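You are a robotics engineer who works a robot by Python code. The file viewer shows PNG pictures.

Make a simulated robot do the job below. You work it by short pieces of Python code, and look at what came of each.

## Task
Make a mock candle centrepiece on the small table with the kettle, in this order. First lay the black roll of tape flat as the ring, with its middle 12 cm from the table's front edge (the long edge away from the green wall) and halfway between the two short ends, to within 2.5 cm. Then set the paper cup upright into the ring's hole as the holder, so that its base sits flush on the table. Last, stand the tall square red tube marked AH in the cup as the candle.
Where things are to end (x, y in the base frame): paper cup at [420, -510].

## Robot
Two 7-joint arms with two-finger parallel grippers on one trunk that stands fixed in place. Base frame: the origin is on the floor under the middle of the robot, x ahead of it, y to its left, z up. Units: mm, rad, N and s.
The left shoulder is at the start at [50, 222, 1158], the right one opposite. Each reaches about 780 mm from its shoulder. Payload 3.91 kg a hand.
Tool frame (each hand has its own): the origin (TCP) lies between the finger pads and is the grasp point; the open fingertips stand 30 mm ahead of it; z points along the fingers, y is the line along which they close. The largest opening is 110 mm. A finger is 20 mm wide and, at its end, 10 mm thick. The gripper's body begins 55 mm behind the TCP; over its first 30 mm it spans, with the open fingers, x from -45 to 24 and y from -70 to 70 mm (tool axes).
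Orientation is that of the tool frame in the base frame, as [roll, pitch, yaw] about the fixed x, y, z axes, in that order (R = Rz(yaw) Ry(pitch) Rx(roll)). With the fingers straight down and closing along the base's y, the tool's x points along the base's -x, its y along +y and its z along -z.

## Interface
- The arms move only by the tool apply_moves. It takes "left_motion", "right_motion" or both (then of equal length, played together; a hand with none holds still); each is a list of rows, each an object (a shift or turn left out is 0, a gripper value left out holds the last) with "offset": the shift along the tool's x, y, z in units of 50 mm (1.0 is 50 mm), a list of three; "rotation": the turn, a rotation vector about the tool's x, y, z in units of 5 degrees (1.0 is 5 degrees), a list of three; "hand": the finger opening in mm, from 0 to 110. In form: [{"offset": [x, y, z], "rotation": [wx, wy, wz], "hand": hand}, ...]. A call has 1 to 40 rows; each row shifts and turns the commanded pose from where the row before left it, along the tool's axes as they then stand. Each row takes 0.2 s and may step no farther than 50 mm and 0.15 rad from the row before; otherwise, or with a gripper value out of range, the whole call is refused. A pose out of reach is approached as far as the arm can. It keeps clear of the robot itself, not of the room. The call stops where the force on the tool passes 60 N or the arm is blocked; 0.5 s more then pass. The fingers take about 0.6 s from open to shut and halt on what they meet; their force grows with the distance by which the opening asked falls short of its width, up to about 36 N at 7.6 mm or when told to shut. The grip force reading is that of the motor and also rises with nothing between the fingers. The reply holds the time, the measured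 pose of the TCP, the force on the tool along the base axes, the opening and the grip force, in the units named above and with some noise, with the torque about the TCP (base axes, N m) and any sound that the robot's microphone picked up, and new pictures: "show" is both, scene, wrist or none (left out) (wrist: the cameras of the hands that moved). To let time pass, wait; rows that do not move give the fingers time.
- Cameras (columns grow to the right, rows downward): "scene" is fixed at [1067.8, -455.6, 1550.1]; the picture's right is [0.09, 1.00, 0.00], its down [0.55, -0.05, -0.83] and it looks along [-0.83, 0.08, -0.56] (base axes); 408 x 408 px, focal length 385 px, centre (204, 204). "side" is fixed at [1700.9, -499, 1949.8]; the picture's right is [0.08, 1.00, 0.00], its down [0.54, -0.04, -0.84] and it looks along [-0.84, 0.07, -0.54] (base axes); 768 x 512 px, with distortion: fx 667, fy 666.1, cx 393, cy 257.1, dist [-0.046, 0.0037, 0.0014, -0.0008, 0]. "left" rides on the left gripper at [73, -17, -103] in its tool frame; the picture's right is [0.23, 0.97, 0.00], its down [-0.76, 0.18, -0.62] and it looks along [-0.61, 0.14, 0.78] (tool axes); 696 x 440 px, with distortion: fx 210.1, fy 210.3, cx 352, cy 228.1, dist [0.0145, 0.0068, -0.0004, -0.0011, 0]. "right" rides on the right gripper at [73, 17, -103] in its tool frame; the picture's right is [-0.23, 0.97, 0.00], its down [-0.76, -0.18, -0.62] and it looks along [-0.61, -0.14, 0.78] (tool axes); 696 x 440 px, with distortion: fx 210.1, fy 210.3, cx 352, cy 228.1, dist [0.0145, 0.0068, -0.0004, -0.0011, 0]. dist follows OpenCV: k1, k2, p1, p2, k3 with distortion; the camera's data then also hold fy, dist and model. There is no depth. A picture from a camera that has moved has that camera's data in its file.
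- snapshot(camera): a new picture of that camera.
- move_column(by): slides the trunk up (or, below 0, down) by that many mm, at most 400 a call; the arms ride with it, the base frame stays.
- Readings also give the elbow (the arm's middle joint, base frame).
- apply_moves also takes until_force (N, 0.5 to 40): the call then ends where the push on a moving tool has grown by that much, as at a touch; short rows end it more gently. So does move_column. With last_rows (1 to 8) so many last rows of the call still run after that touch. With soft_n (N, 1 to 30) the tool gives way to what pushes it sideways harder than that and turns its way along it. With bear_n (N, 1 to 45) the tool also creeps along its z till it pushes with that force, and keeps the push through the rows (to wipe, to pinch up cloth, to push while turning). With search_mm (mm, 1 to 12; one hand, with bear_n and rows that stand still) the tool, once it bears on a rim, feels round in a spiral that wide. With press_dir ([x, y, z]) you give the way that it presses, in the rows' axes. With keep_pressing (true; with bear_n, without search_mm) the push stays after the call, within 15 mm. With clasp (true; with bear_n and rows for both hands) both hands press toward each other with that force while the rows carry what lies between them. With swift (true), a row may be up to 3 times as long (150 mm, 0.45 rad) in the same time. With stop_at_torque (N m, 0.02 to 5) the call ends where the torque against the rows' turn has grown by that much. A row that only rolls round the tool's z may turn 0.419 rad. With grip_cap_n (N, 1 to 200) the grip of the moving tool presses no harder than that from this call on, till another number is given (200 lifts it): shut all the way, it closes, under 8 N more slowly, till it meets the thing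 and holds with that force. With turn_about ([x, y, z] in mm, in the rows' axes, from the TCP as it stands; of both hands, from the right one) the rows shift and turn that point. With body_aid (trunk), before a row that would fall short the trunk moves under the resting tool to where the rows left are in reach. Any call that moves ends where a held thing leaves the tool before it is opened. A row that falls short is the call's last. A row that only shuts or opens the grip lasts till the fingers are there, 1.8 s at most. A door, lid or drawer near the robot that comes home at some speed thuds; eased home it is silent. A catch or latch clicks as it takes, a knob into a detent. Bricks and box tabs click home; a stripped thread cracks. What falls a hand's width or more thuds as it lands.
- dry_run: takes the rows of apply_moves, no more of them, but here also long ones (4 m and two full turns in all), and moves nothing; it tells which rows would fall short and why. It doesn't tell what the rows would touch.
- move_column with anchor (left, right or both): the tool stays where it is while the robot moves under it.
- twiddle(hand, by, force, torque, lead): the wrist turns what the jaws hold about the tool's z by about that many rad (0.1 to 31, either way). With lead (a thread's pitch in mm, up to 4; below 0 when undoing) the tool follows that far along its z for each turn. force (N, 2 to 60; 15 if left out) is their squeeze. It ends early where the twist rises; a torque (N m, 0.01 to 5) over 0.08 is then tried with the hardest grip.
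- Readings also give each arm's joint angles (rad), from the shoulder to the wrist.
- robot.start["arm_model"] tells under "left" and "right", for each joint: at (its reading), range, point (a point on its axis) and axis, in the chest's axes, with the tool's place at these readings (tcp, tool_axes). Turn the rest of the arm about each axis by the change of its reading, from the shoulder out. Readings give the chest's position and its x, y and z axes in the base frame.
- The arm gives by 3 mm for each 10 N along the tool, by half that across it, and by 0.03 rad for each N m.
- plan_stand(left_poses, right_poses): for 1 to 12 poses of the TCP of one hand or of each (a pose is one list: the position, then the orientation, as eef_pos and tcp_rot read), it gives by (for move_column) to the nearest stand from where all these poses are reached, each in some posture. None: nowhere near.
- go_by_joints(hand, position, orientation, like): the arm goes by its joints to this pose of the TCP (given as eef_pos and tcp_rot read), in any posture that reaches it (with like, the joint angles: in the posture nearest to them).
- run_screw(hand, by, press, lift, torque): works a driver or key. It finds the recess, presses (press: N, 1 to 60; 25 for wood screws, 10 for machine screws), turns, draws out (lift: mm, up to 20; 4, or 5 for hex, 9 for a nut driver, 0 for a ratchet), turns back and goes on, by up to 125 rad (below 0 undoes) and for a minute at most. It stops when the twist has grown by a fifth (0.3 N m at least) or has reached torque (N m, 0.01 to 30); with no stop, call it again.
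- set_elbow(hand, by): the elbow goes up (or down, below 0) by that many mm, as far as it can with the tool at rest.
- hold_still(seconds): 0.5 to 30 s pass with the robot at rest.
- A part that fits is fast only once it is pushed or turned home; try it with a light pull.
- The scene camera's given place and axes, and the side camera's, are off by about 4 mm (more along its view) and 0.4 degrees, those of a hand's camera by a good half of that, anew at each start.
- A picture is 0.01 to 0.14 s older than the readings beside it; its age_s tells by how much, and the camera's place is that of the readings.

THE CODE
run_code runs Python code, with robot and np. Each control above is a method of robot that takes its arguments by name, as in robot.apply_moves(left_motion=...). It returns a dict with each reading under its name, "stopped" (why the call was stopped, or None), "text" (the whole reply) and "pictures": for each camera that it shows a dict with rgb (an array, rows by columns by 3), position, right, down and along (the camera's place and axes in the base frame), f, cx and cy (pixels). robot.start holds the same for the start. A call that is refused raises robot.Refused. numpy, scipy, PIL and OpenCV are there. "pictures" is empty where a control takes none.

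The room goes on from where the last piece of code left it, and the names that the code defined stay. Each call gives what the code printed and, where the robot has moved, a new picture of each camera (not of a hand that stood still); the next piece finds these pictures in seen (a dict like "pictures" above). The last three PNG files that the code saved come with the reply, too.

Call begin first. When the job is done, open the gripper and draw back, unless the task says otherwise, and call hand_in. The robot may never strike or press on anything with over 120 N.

Request:
begin()

```text
The code runs in /workdir/runs/start0.
time_s: 0.0
left_eef_pos: [336.4, -54.0, 1268.2]
left_tcp_rot: [3.141, -0.002, -3.141]
left_wrist_force: [0.6, -0.2, 1.0]
left_moment: [-0.01, 0.0, 0.0]
left_width: 110.2
left_finger_force: 0.0
left_joint angles: [2.208, 0.005, -1.323, 1.248, -0.998, 1.96, -1.702]
left_elbow: [289.3, 204.8, 1337.0]
right_eef_pos: [308.7, -346.0, 1256.1]
right_tcp_rot: [3.141, 0.0, -3.139]
right_wrist_force: [-0.4, 0.2, -0.5]
right_moment: [0.0, 0.0, 0.02]
right_width: 110.0
right_finger_force: 0.1
right_joint angles: [0.012, 2.19, 0.543, 1.747, -0.817, 1.899, -2.66]
right_elbow: [65.8, -460.0, 1334.8]
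trunk travel left (down, up): [-400.0, 82.0]
chest position: [-0.7, -0.3, 1159.5]
chest axes: [[1.0, 0.0, 0.0], [0.0, 1.0, 0.0], [0.0, 0.0, 1.0]]
at 0 s; pictures: scene, right, left, side
```

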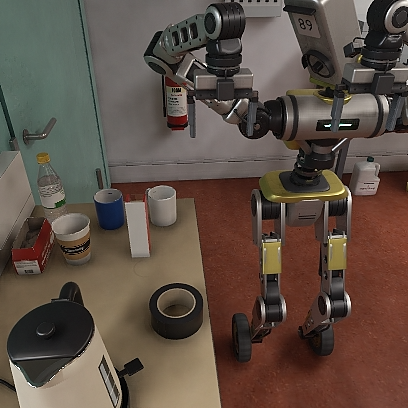

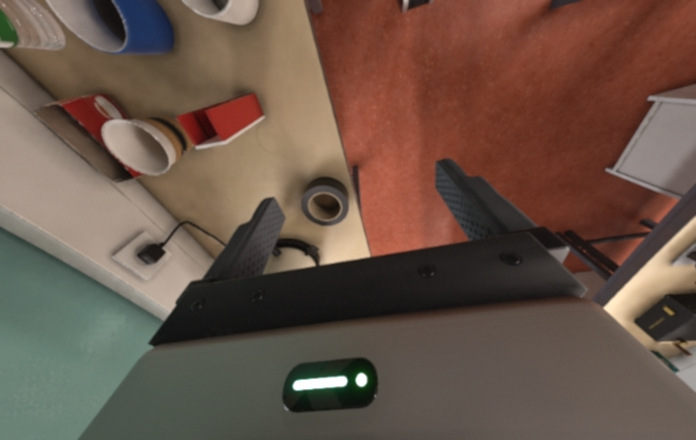

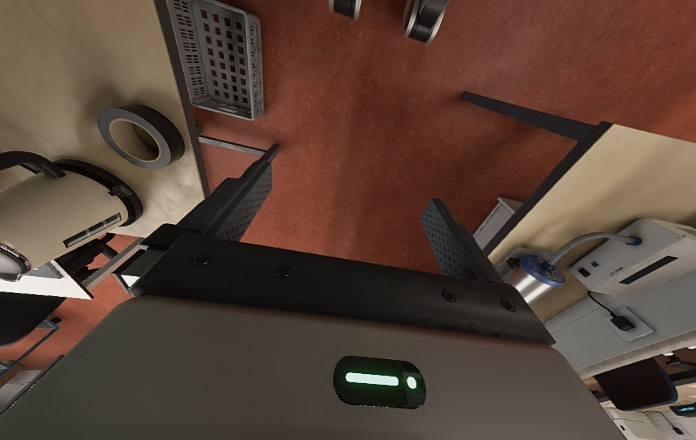

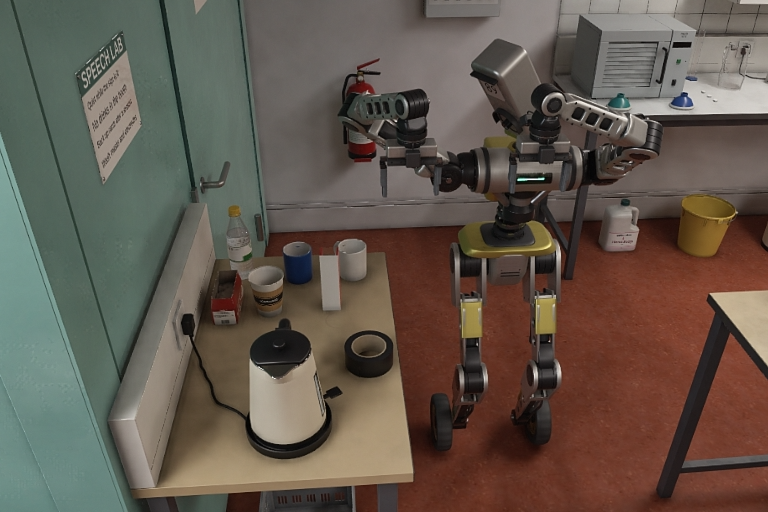

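```python
import numpy as np, cv2
from PIL import Image
print(robot.start.keys())
P=robot.start['pictures']
for k,v in P.items():
    print(k,{a:(b if a!='rgb' else b.shape) for a,b in v.items()})
print(robot.start['arm_model'])
def crop(p,box,s,name):
    im=Image.fromarray(p['rgb']).crop(box)
    im=im.resize((int(im.width*s),int(im.height*s)),Image.LANCZOS); im.save(name)
crop(P['scene'],(0,130,240,408),4,'a.png')
crop(P['side'],(100,190,440,512),3.2,'b.png')
crop(P['right'],(0,0,400,300),3,'c.png')
```

```text
dict_keys(['stopped', 'text', 'time_s', 'left_eef_pos', 'left_tcp_rot', 'left_wrist_force', 'left_moment', 'left_width', 'left_finger_force', 'left_joint angles', 'left_elbow', 'right_eef_pos', 'right_tcp_rot', 'right_wrist_force', 'right_moment', 'right_width', 'right_finger_force', 'right_joint angles', 'right_elbow', 'trunk travel left (down, up)', 'chest position', 'chest axes', 'pictures', 'arm_model'])
scene {'position': array([1067.8, -455.6, 1550.1]), 'right': array([0.0904, 0.9959, 0.    ]), 'down': array([ 0.5542, -0.0503, -0.8309]), 'along': array([-0.8275,  0.0751, -0.5565]), 'f': 384.6, 'cx': 204.0, 'cy': 204.0, 'age_s': 0.06, 'rgb': (408, 408, 3)}
right {'position': array([ 235.8, -329.6, 1357.6]), 'right': array([2.267e-01, 9.740e-01, 4.000e-04]), 'down': array([ 0.7618, -0.1775,  0.623 ]), 'along': array([ 0.6068, -0.141 , -0.7822]), 'f': 210.1, 'cx': 352.0, 'cy': 228.1, 'fy': 210.3, 'dist': array([ 0.0145,  0.0068, -0.0004, -0.0011,  0.    ]), 'model': 'radial', 'age_s': 0.044, 'rgb': (440, 696, 3)}
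left {'position': array([ 264. ,  -70.8, 1369.8]), 'right': array([-2.273e-01,  9.738e-01, -6.000e-04]), 'down': array([0.7627, 0.1784, 0.6217]), 'along': array([ 0.6055,  0.1408, -0.7833]), 'f': 210.1, 'cx': 352.0, 'cy': 228.1, 'fy': 210.3, 'dist': array([ 0.0145,  0.0068, -0.0004, -0.0011,  0.    ]), 'model': 'radial', 'age_s': 0.03, 'rgb': (440, 696, 3)}
side {'position': array([1700.9, -499. , 1949.8]), 'right': array([0.0797, 0.9968, 0.    ]), 'down': array([ 0.5395, -0.0431, -0.8409]), 'along': array([-0.8382,  0.067 , -0.5412]), 'f': 667.0, 'cx': 393.0, 'cy': 257.1, 'fy': 666.1, 'dist': array([-0.046 ,  0.0037,  0.0014, -0.0008,  0.    ]), 'model': 'radial', 'age_s': 0.094, 'rgb': (512, 768, 3)}
{'left': {'at': [2.20871, 0.00576, -1.32279, 1.24739, -0.99885, 1.95966, -1.70187], 'range': [[-1.15192, 2.96706], [-0.40143, 2.56563], [-2.56563, 2.56563], [0.03491, 2.51327], [-2.86234, 2.86234], [-2.00713, 2.00713], [-3.00197, 3.00197]], 'point': [[50.0, 157.8, 0.0], [50.0, 222.2, 0.0], [121.7, 222.8, 53.2], [286.2, 204.6, 181.2], [313.5, 126.3, 226.2], [337.2, -53.3, 300.5], [337.3, -53.3, 245.5]], 'axis': [[0.0, -1.0, 0.0], [-0.5955, 0.0, 0.8034], [-0.8034, -0.0058, -0.5955], [0.5784, -0.2454, -0.778], [-0.1211, 0.9173, -0.3794], [0.9914, 0.1309, 0.0001], [-0.0001, 0.0002, 1.0]], 'slides': [False, False, False, False, False, False, False], 'tcp': [337.3, -53.4, 110.5], 'tool_axes': [[-1.0, -0.0002, -0.0001], [-0.0002, 1.0, -0.0002], [0.0001, -0.0002, -1.0]]}, 'right': {'at': [0.01274, 2.19039, 0.54367, 1.74777, -0.81681, 1.89962, -2.66023], 'range': [[-1.15192, 2.96706], [-0.40143, 2.56563], [-2.56563, 2.56563], [0.03491, 2.51327], [-2.86234, 2.86234], [-2.00713, 2.00713], [-3.00197, 3.00197]], 'point': [[50.0, -157.8, 0.0], [50.0, -222.2, 0.0], [49.3, -294.9, 51.8],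 [64.8, -458.5, 181.4], [144.9, -433.0, 224.2], [309.1, -347.1, 287.4], [309.1, -347.1, 232.4]], 'axis': [[0.0, -1.0, 0.0], [-0.9999, 0.0, -0.0128], [-0.0074, -0.8141, 0.5806], [-0.5261, 0.497, 0.6901], [0.8384, 0.4389, 0.3231], [-0.4639, 0.8859, 0.0004], [0.0, 0.0005, -1.0]], 'slides': [False, False, False, False, False, False, False], 'tcp': [309.1, -347.0, 97.4], 'tool_axes': [[-1.0, -0.001, 0.0], [-0.001, 1.0, 0.0005], [0.0, 0.0005, -1.0]]}}
at 0 s; pictures: a.png, b.png, c.png
```

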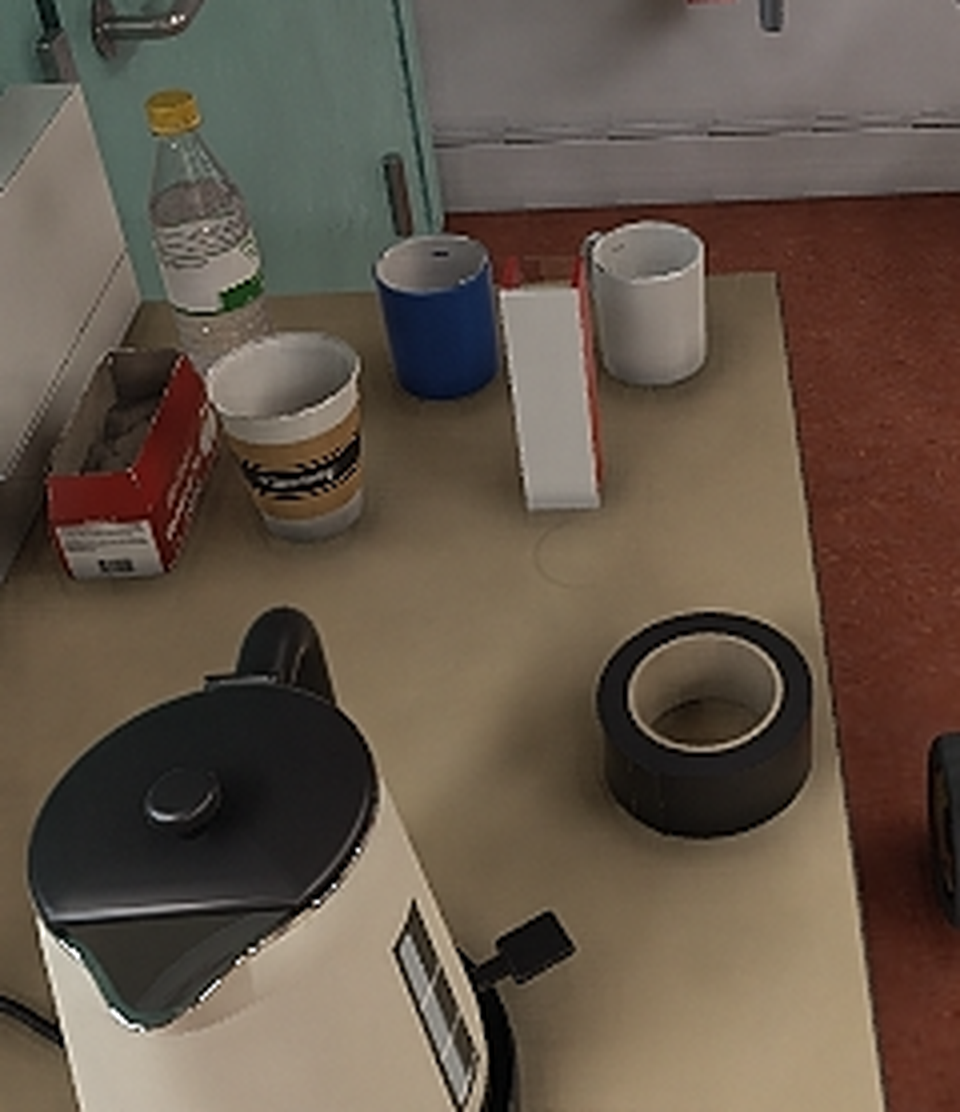

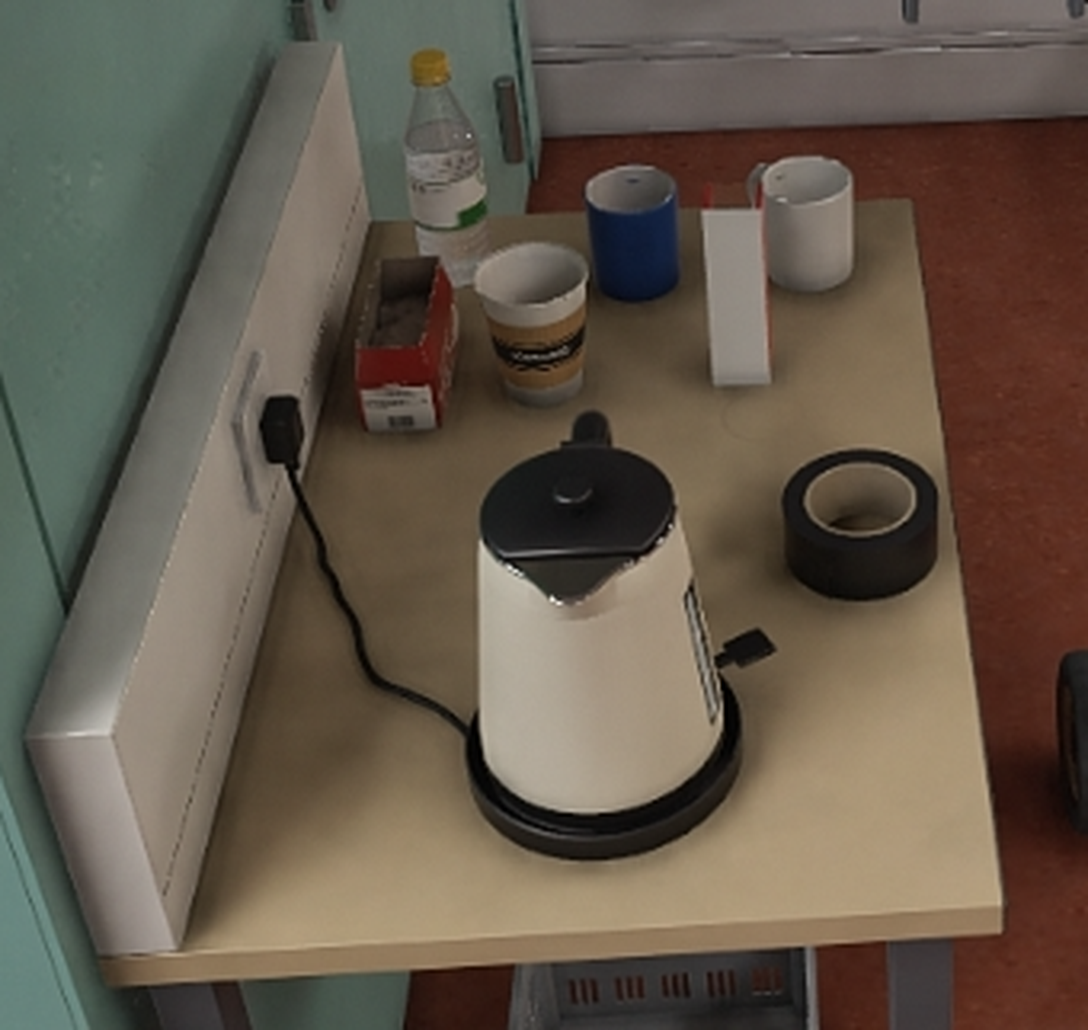

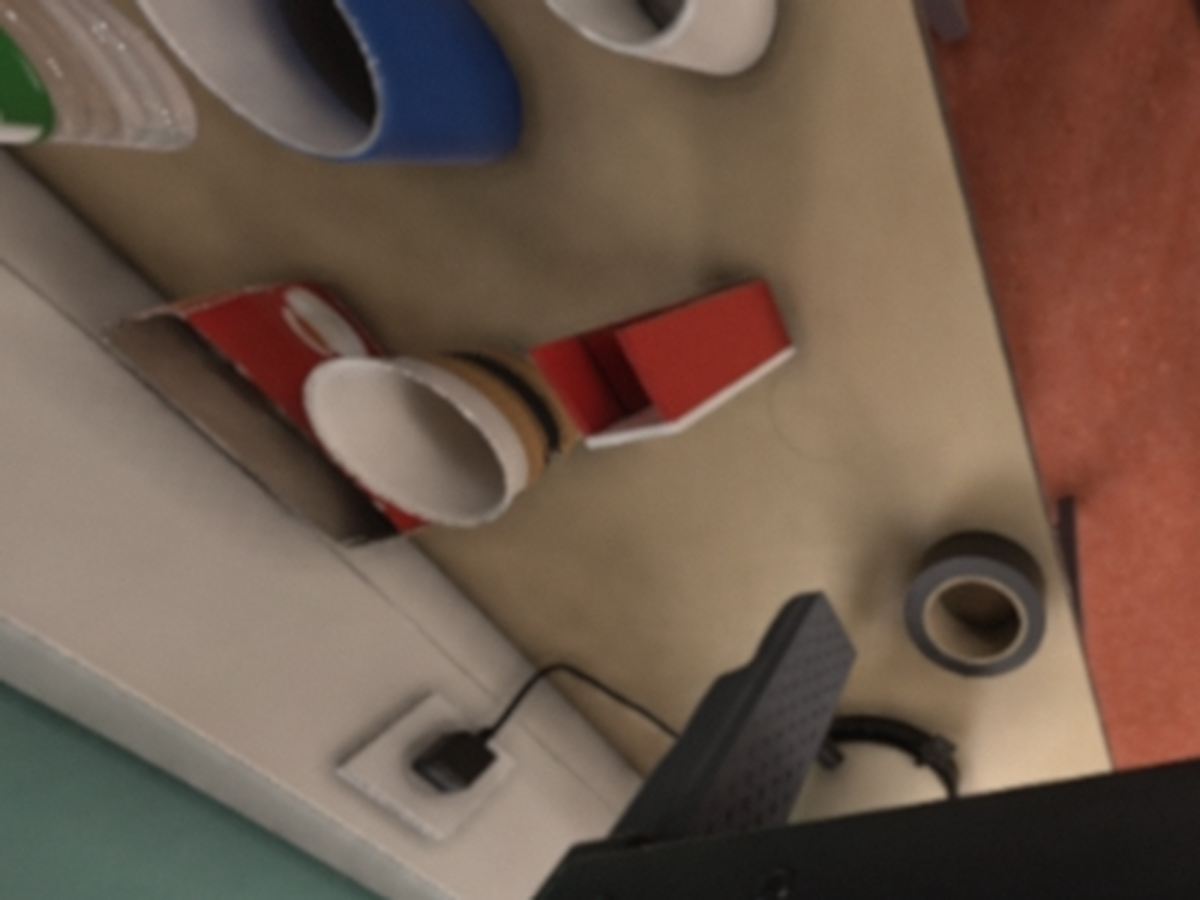

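```python
def Kd(p):
    K=np.array([[p['f'],0,p['cx']],[0,p.get('fy',p['f']),p['cy']],[0,0,1.]])
    d=np.array(p.get('dist',np.zeros(5)),float)
    return K,d
def Rc(p): return np.array([p['right'],p['down'],p['along']],float)
def ray(p,uv):
    K,d=Kd(p)
    x=cv2.undistortPoints(np.array([[uv]],float),K,d)[0,0]
    v=Rc(p).T@np.array([x[0],x[1],1.]); return np.array(p['position'],float),v/np.linalg.norm(v)
def proj(p,X):
    K,d=Kd(p); X=np.atleast_2d(np.array(X,float))
    c=(X-p['position'])@Rc(p).T
    uv,_=cv2.projectPoints(c,np.zeros(3),np.zeros(3),K,d); return uv[:,0,:]
def onz(p,uv,z):
    o,v=ray(p,uv); return o+v*(z-o[2])/v[2]
def tri(*obs):
    A=np.zeros((3,3));b=np.zeros(3);R=[]
    for p,uv in obs:
        o,v=ray(p,uv);M=np.eye(3)-np.outer(v,v);A+=M;b+=M@o;R.append((o,v))
    X=np.linalg.solve(A,b)
    return X.round(1),[round(float(np.linalg.norm(np.cross(X-o,v))),1) for o,v in R]
np.set_printoptions(suppress=True,precision=2)
S,D,R0,L0=P['scene'],P['side'],P['right'],P['left']
sc=lambda x,y:(x/4-.5,130+y/4-.5)
sd=lambda x,y:(100+x/3.2-.5,190+y/3.2-.5)
rr=lambda x,y:(x/3-.5,y/3-.5)
print('far corner',tri((S,sc(776,273)),(D,sd(910,199))))
print('tube bottom front-right',tri((S,sc(600,507)),(D,sd(771,383)),(R0,rr(795,350))))
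print('tube top front-right',tri((S,sc(579,290)),(D,sd(762,209)),(R0,rr(675,432))))
print('tube top front-left',tri((S,sc(501,292)),(D,sd(702,210)),(R0,rr(587,445))))
print('tape top c',tri((S,sc(705,692)),(D,sd(860,498)),(R0,rr(975,617))))
print('cup top c',tri((S,sc(284,376)),(D,sd(531,273)),(R0,rr(408,441))))
crop(P['left'],(0,0,300,330),3,'c.png')
```

```text
far corner (array([ 885. , -446. , 1432.4]), [1.1, 1.1])
tube bottom front-right (array([ 285. , -527.1,  872. ]), [5.8, 5.6, 1.2])
tube top front-right (array([ 287. , -527.2, 1045.5]), [5.2, 5.0, 0.7])
tube top front-left (array([ 283.4, -573.6, 1044.2]), [5.1, 5.1, 0.4])
tape top c (array([ 492.1, -461.3,  918. ]), [6.2, 5.7, 2.8])
cup top c (array([ 270.6, -714.8,  983.1]), [6.2, 5.6, 1.1])
at 0 s; pictures: c.png
```

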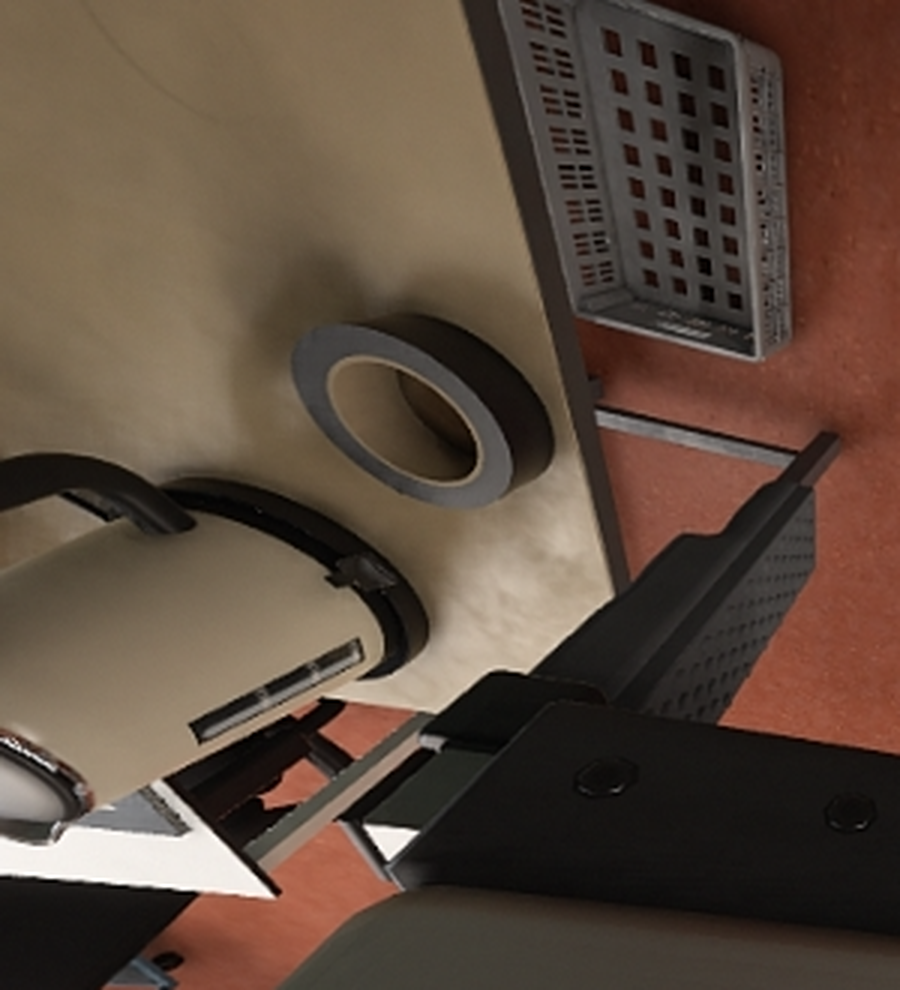

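```python
for z in (860,870,880):
    print(z)
    print(' side far corner',onz(D,sd(910,199),z),'near corner',onz(D,sd(1002,905),z),'near left',onz(D,sd(180,952),z),'far left',onz(D,sd(372,222),z))
    print(' scene far',onz(S,sc(776,273),z),onz(S,sc(880,1110),z))
    print(' right',onz(R0,rr(912,0),z),onz(R0,rr(1108,768),z))
    print(' left',onz(L0,rr(462,0),z),onz(L0,rr(612,595),z))
print('tape',tri((L0,rr(403,420)),(R0,rr(975,617)),(S,sc(705,692))))
print('tape',tri((L0,rr(403,420)),(R0,rr(975,617))))
print('tape',tri((L0,rr(403,420)),(D,sd(860,498))))
```

```text
860
 side far corner [ -19.71 -389.46  860.  ] near corner [ 815.89 -388.45  860.  ] near left [ 813.66 -898.66  860.  ] far left [ -20.05 -897.51  860.  ]
 scene far [   1.54 -393.67  860.  ] [ 699.31 -394.09  860.  ]
 right [ 149.69 -388.61  860.  ] [ 749.89 -390.7   860.  ]
 left [ 272.04 -398.27  860.  ] [ 647.76 -401.38  860.  ]
870
 side far corner [  -3.92 -390.46  870.  ] near corner [ 824.01 -389.47  870.  ] near left [ 821.81 -894.99  870.  ] far left [  -4.26 -893.85  870.  ]
 scene far [  16.99 -394.57  870.  ] [ 704.65 -394.98  870.  ]
 right [ 151.42 -387.43  870.  ] [ 739.56 -389.47  870.  ]
 left [ 271.88 -391.85  870.  ] [ 640.24 -394.89  870.  ]
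880
 side far corner [  11.87 -391.47  880.  ] near corner [ 832.13 -390.48  880.  ] near left [ 829.95 -891.33  880.  ] far left [  11.54 -890.2   880.  ]
 scene far [  32.44 -395.47  880.  ] [ 709.98 -395.88  880.  ]
 right [ 153.15 -386.24  880.  ] [ 729.23 -388.24  880.  ]
 left [ 271.72 -385.43  880.  ] [ 632.71 -388.41  880.  ]
tape (array([ 493.5, -464.3,  915.3]), [5.5, 4.9, 2.4])
tape (array([ 482.5, -453.7,  934.7]), [0.8, 0.8])
tape (array([ 489. , -461.8,  924. ]), [1.4, 1.4])
at 0 s; pictures: none, as the robot has not moved
```

```python
from scipy.spatial.transform import Rotation as Rot
last=robot.start
def pose(h='right',r=None):
    r=r or last
    return np.array(r[h+'_eef_pos'],float),Rot.from_euler('xyz',r[h+'_tcp_rot']).as_matrix()
def Rdown(yaw_deg=0):
    return Rot.from_euler('z',yaw_deg,degrees=True).as_matrix()@np.diag([-1.,1,-1])
def mkrows(p0,R0_,p1,R1,step=25,astep=0.08,hand=None,nmin=1):
    p0=np.array(p0,float);p1=np.array(p1,float)
    rv=Rot.from_matrix(R0_.T@R1).as_rotvec()
    n=max(nmin,int(np.ceil(np.linalg.norm(p1-p0)/step)),int(np.ceil(np.linalg.norm(rv)/astep)))
    rows=[];Rk=R0_.copy()
    for i in range(n):
        row={'offset':list(map(float,Rk.T@(p1-p0)/n/50)),'rotation':list(map(float,np.degrees(rv/n)/5))}
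        if hand is not None: row['hand']=hand
        rows.append(row);Rk=Rk@Rot.from_rotvec(rv/n).as_matrix()
    return rows
def rep(r,h='right'):
    print('t',r['time_s'],'stopped',r['stopped'],'pos',r[h+'_eef_pos'],'rot',r[h+'_tcp_rot'],'F',r[h+'_wrist_force'],'M',r[h+'_moment'],'w',r[h+'_width'],'gf',r[h+'_finger_force'],'elb',r[h+'_elbow'],'q',r[h+'_joint angles'])
def go(p1,R1=None,h='right',step=25,astep=0.08,hand=None,still=0,dry=False,**kw):
    global last
    p0,R0_=pose(h)
    if R1 is None: R1=R0_
    rows=mkrows(p0,R0_,p1,R1,step,astep,hand)+[{'offset':[0,0,0]}]*still
    if dry:
        r=robot.dry_run(**{h+'_motion':rows});print(r['text']);return r
    r=robot.apply_moves(**{h+'_motion':rows},**kw);last=r;rep(r,h);return r
views={}
go([230,-560,1230],Rdown(0),dry=True)
r=go([230,-560,1230],Rdown(0),show='both')
print(r['text'])
views['v1']=r['pictures']['right']
```

```text
right hand would fall short: row 6, 7, 8, 9, 10 (row 6: joint 6, 7 at its end (1 is at the shoulder); short by 8.0 mm and 0.0 rad; another posture of the arm reaches the last pose; with body_aid the robot looks for a place from which the rows are in reach)
t 1.7 stopped None pos [263.8, -465.8, 1240.2] rot [3.139, 0.0, -3.139] F [-0.4, -0.4, 1.0] M [-0.05, 0.01, 0.02] w 110.0 gf 0.3 elb [6.7, -483.5, 1293.4] q [0.428, 2.061, 0.082, 1.665, -1.016, 2.023, -3.005]
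time_s: 1.7
left_eef_pos: [336.5, -53.9, 1268.2]
left_tcp_rot: [3.141, -0.002, -3.141]
left_wrist_force: [-0.3, 0.8, -0.4]
left_moment: [-0.04, 0.02, 0.01]
left_width: 110.2
left_finger_force: 0.0
left_joint angles: [2.21, 0.005, -1.323, 1.246, -0.998, 1.96, -1.702]
left_elbow: [289.0, 204.8, 1338.3]
right_eef_pos: [263.8, -465.8, 1240.2]
right_tcp_rot: [3.139, 0.0, -3.139]
right_wrist_force: [-0.4, -0.4, 1.0]
right_moment: [-0.05, 0.01, 0.02]
right_width: 110.0
right_finger_force: 0.3
right_joint angles: [0.428, 2.061, 0.082, 1.665, -1.016, 2.023, -3.005]
right_elbow: [6.7, -483.5, 1293.4]
right hand out of reach, approached as far as the arm can: row 6 (row 6: joint 6, 7 at its end (1 is at the shoulder); short by 9.0 mm and 0.0 rad)
right joints allow a turn about the tool's z of: [6.283, 0.0]
trunk travel left (down, up): [-400.0, 82.0]
chest position: [-0.6, -0.2, 1159.1]
chest axes: [[1.0, 0.0, -0.0001], [0.0, 1.0, -0.0001], [0.0001, 0.0001, 1.0]]
at 2 s; pictures: scene, right, side
```

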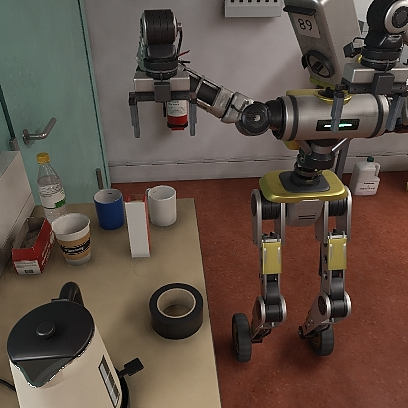

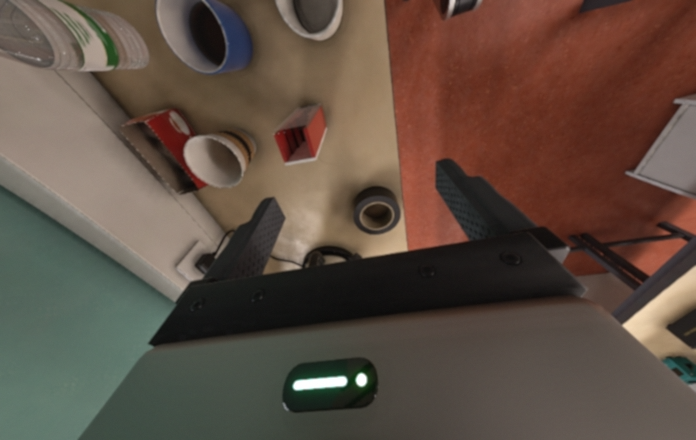

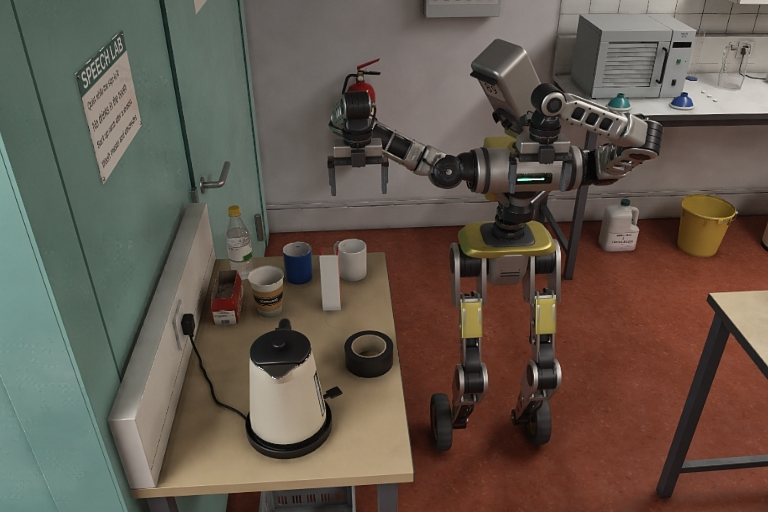

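```python
AM=robot.start['arm_model']
def fk(q,h='right',chest=None):
    m=AM[h];T=np.eye(4);pts=[]
    for i in range(7):
        a=np.array(m['axis'][i]);a=a/np.linalg.norm(a);p=np.array(m['point'][i])
        pts.append(T[:3,:3]@p+T[:3,3])
        Ri=Rot.from_rotvec(a*(q[i]-m['at'][i])).as_matrix()
        Ti=np.eye(4);Ti[:3,:3]=Ri;Ti[:3,3]=p-Ri@p;T=T@Ti
    c=np.array(last['chest position']) if chest is None else np.array(chest)
    return T[:3,:3]@np.array(m['tcp'])+T[:3,3]+c,T[:3,:3]@np.array(m['tool_axes']).T,np.array(pts)+c
print(fk(last['right_joint angles']))
r=robot.move_column(by=75);last=r;rep(r);print(r['chest position'])
go([270,-480,1200],Rdown(-90),dry=True)
```

```text
(array([ 263.15, -466.27, 1241.39]), array([[-1.,  0., -0.],
       [ 0.,  1.,  0.],
       [ 0.,  0., -1.]]), array([[  49.4 , -158.  , 1159.1 ],
       [  49.4 , -222.4 , 1159.1 ],
       [  31.94, -301.18, 1197.29],
       [   8.8 , -484.21, 1296.1 ],
       [  88.67, -490.52, 1345.88],
       [ 263.21, -466.82, 1431.39],
       [ 263.18, -466.69, 1376.39]]))
t 3.2 stopped None pos [263.5, -467.7, 1315.5] rot [3.141, 0.0, -3.14] F [0.0, 0.4, -0.2] M [-0.03, 0.05, -0.01] w 110.0 gf 0.1 elb [10.1, -481.0, 1371.7] q [0.431, 2.072, 0.068, 1.667, -1.011, 2.012, -3.012]
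[0.1, 1.0, 1233.1]
every row is in reach
at 3 s; pictures: scene, right, left, side
```

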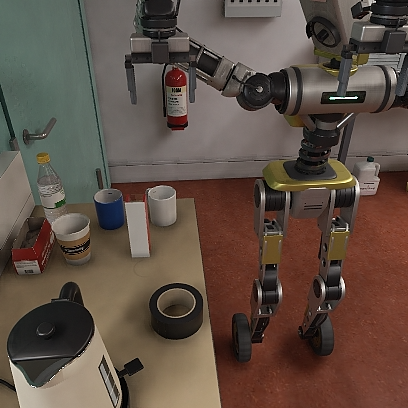

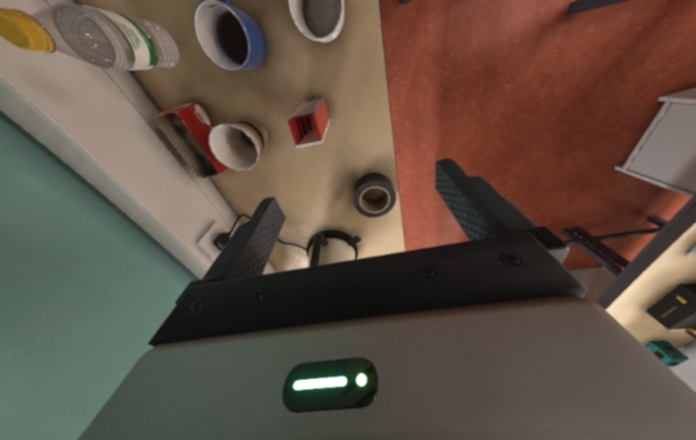

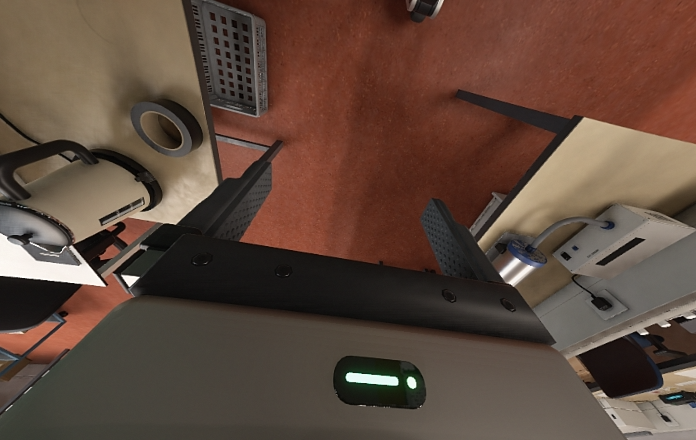

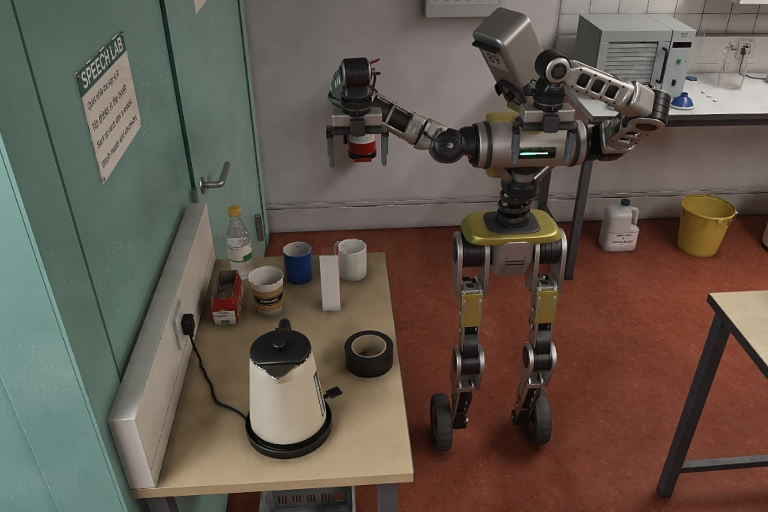

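```python
views['v2']=seen['right']
def gos(p1,R1=None,h='right',**kw):
    p0,R0_=pose(h)
    R1_=R0_ if R1 is None else R1
    rows=mkrows(p0,R0_,p1,R1_,kw.get('step',25),kw.get('astep',0.08))
    t=robot.dry_run(**{h+'_motion':rows})['text']
    if 'every row is in reach' not in t:
        print('DRY:',t); raise RuntimeError('not in reach')
    return go(p1,R1,h,**kw)
r=gos([270,-480,1200],Rdown(-90),still=2,show='both')
views['v3']=r['pictures']['right']
crop(views['v3'],(100,0,600,260),2.4,'a.png')
```

```text
t 7.6 stopped None pos [270.8, -478.4, 1198.5] rot [-3.139, -0.002, 1.565] F [-0.8, -0.3, 0.4] M [0.0, -0.02, 0.0] w 110.0 gf 0.1 elb [-17.3, -460.0, 1400.7] q [0.483, 2.244, -0.457, 1.902, -0.976, 1.497, -1.571]
at 8 s; pictures: scene, right, side, a.png
```

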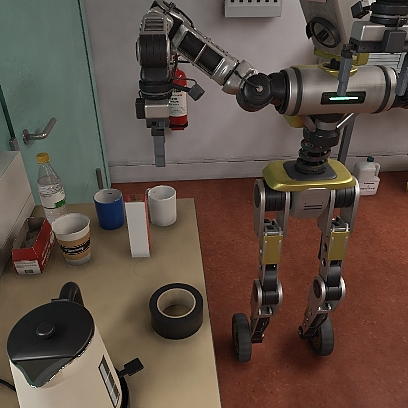

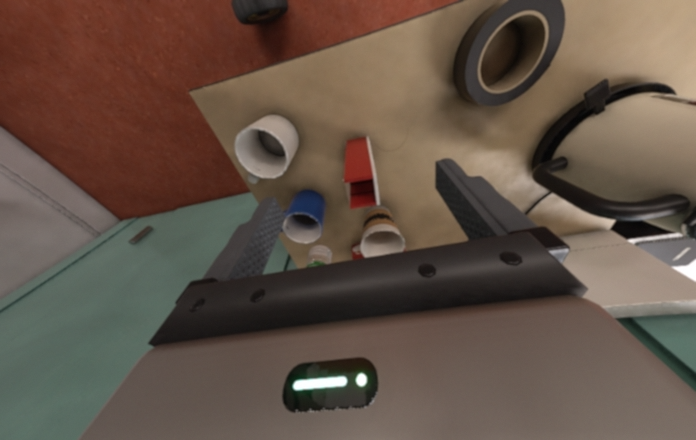

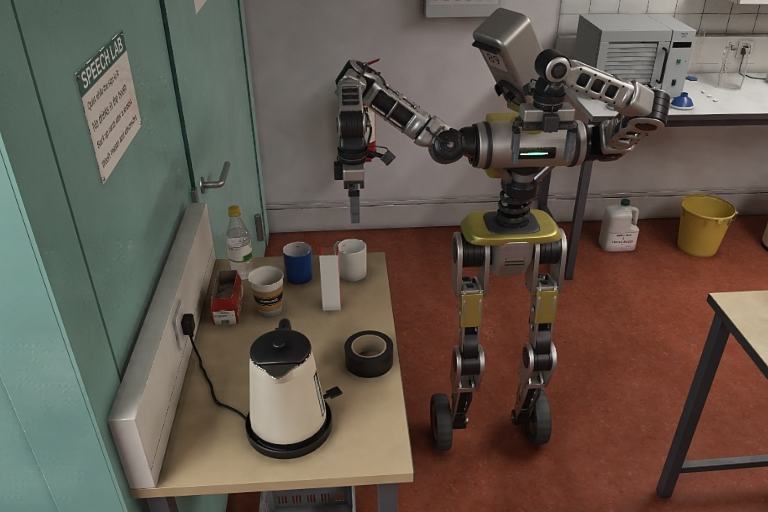

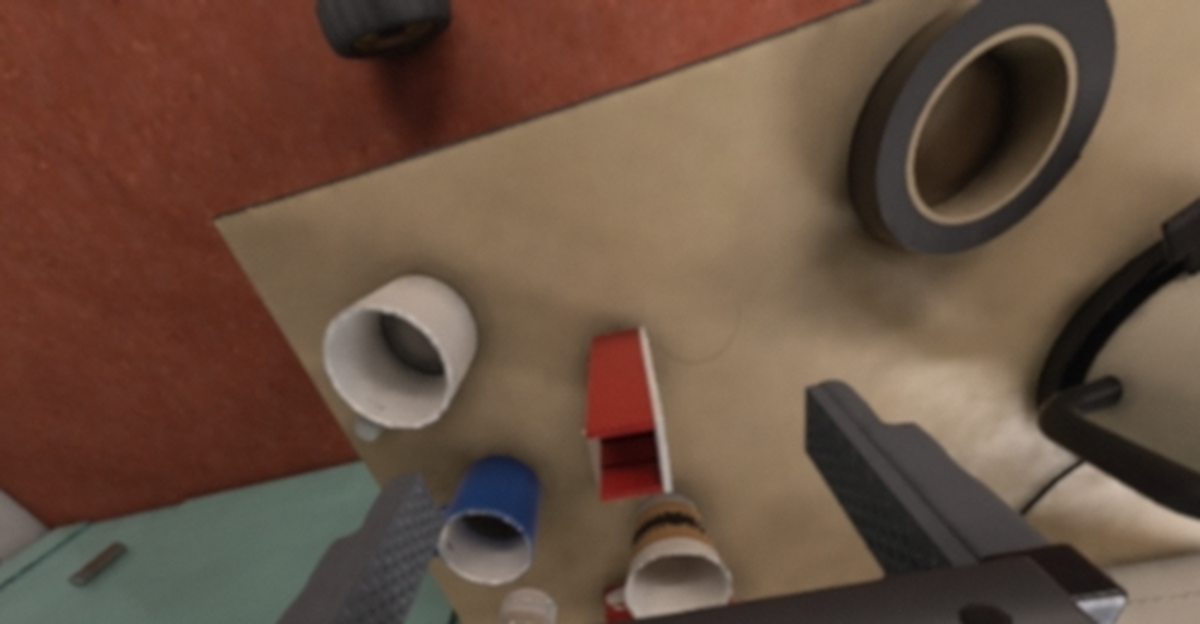

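```python
r=gos([290,-600,1160],Rdown(-90),still=2,show='wrist');views['v4']=r['pictures']['right']
r=gos([290,-740,1160],Rdown(-90),still=2,show='wrist');views['v5']=r['pictures']['right']
r=gos([450,-500,1160],Rdown(-90),still=2,show='wrist');views['v6']=r['pictures']['right']
crop(views['v4'],(150,0,550,260),3,'a.png')
crop(views['v5'],(150,0,550,260),3,'b.png')
crop(views['v6'],(150,0,550,260),3,'c.png')
```

```text
t 9.4 stopped None pos [288.7, -599.0, 1160.6] rot [3.136, 0.003, 1.576] F [-0.4, 0.7, 0.4] M [-0.04, -0.02, 0.03] w 110.0 gf 0.0 elb [17.8, -488.7, 1357.8] q [0.375, 2.046, -0.522, 1.475, -1.126, 1.513, -1.894]
t 11.6 stopped None pos [292.2, -740.0, 1161.4] rot [-3.141, 0.0, 1.568] F [-0.6, 0.6, 0.2] M [-0.01, 0.01, -0.02] w 110.0 gf 0.1 elb [152.4, -494.2, 1311.5] q [-0.744, 1.991, 0.188, 0.347, -0.915, 1.67, -2.559]
t 14.6 stopped None pos [448.1, -502.6, 1159.4] rot [-3.138, 0.0, 1.568] F [0.1, 0.3, 0.4] M [-0.01, 0.0, 0.01] w 110.0 gf 0.1 elb [165.7, -450.3, 1380.9] q [-0.555, 2.248, 0.232, 1.227, -0.89, 1.412, -1.695]
at 15 s; pictures: scene, right, side, a.png, b.png, c.png
```

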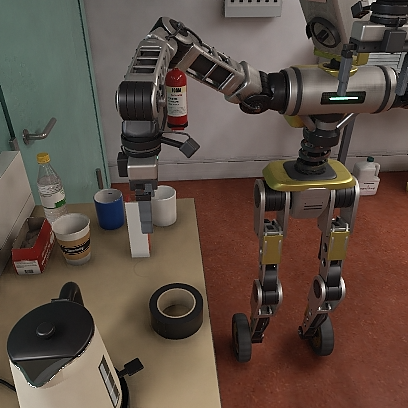

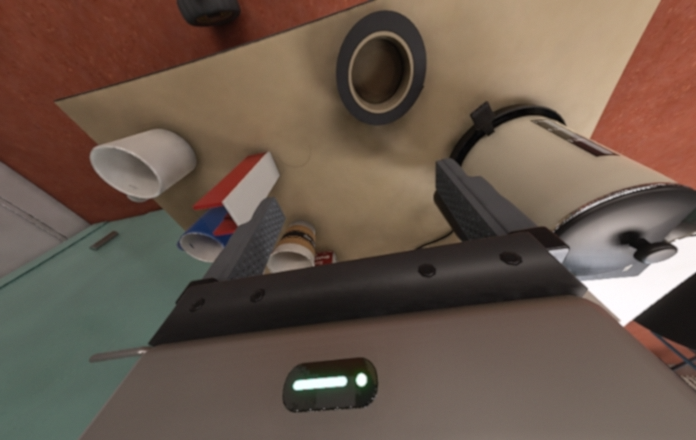

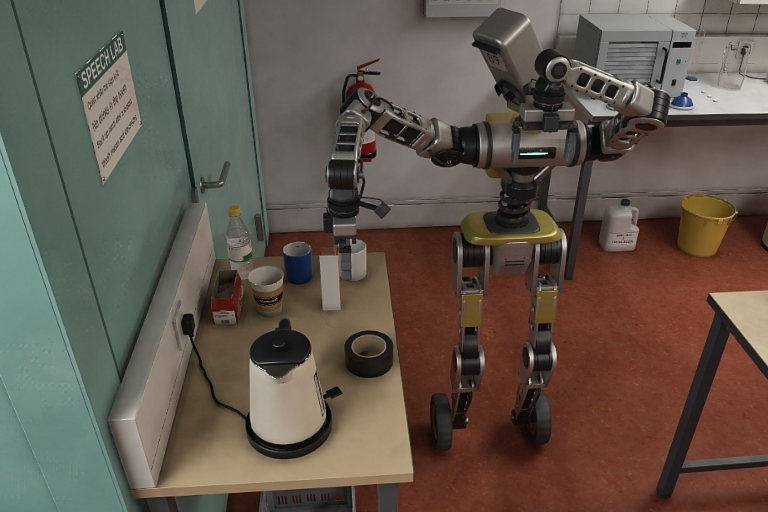

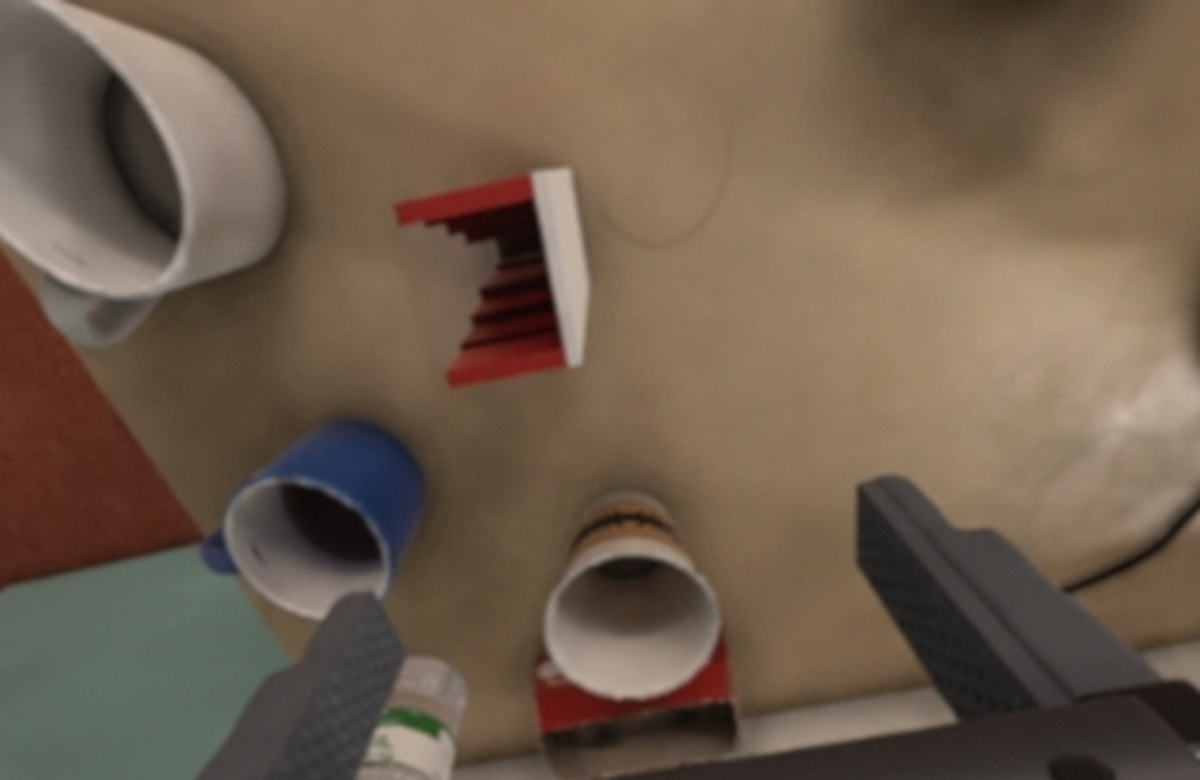

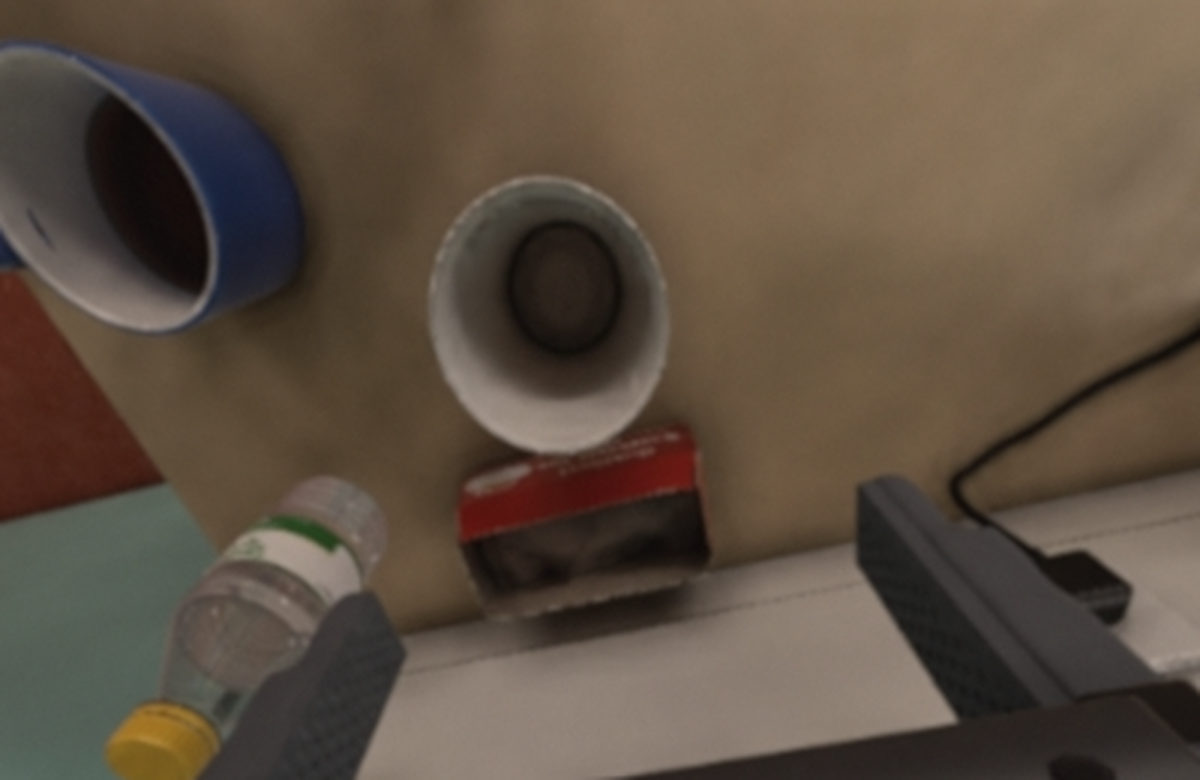

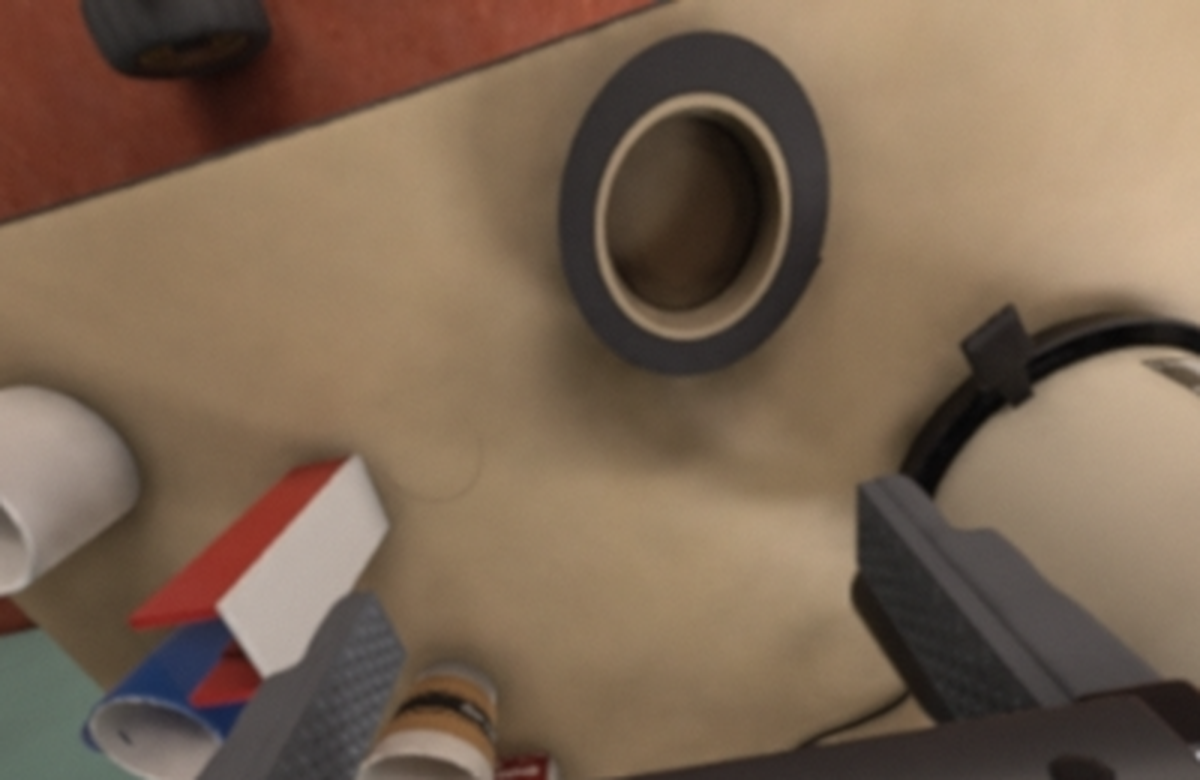

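```python
crop(views['v1'],(255,85,345,180),10,'a.png')
crop(views['v2'],(265,80,355,165),10,'b.png')
crop(views['v4'],(260,40,360,140),10,'c.png')
```

```text
at 15 s; pictures: a.png, b.png, c.png
```

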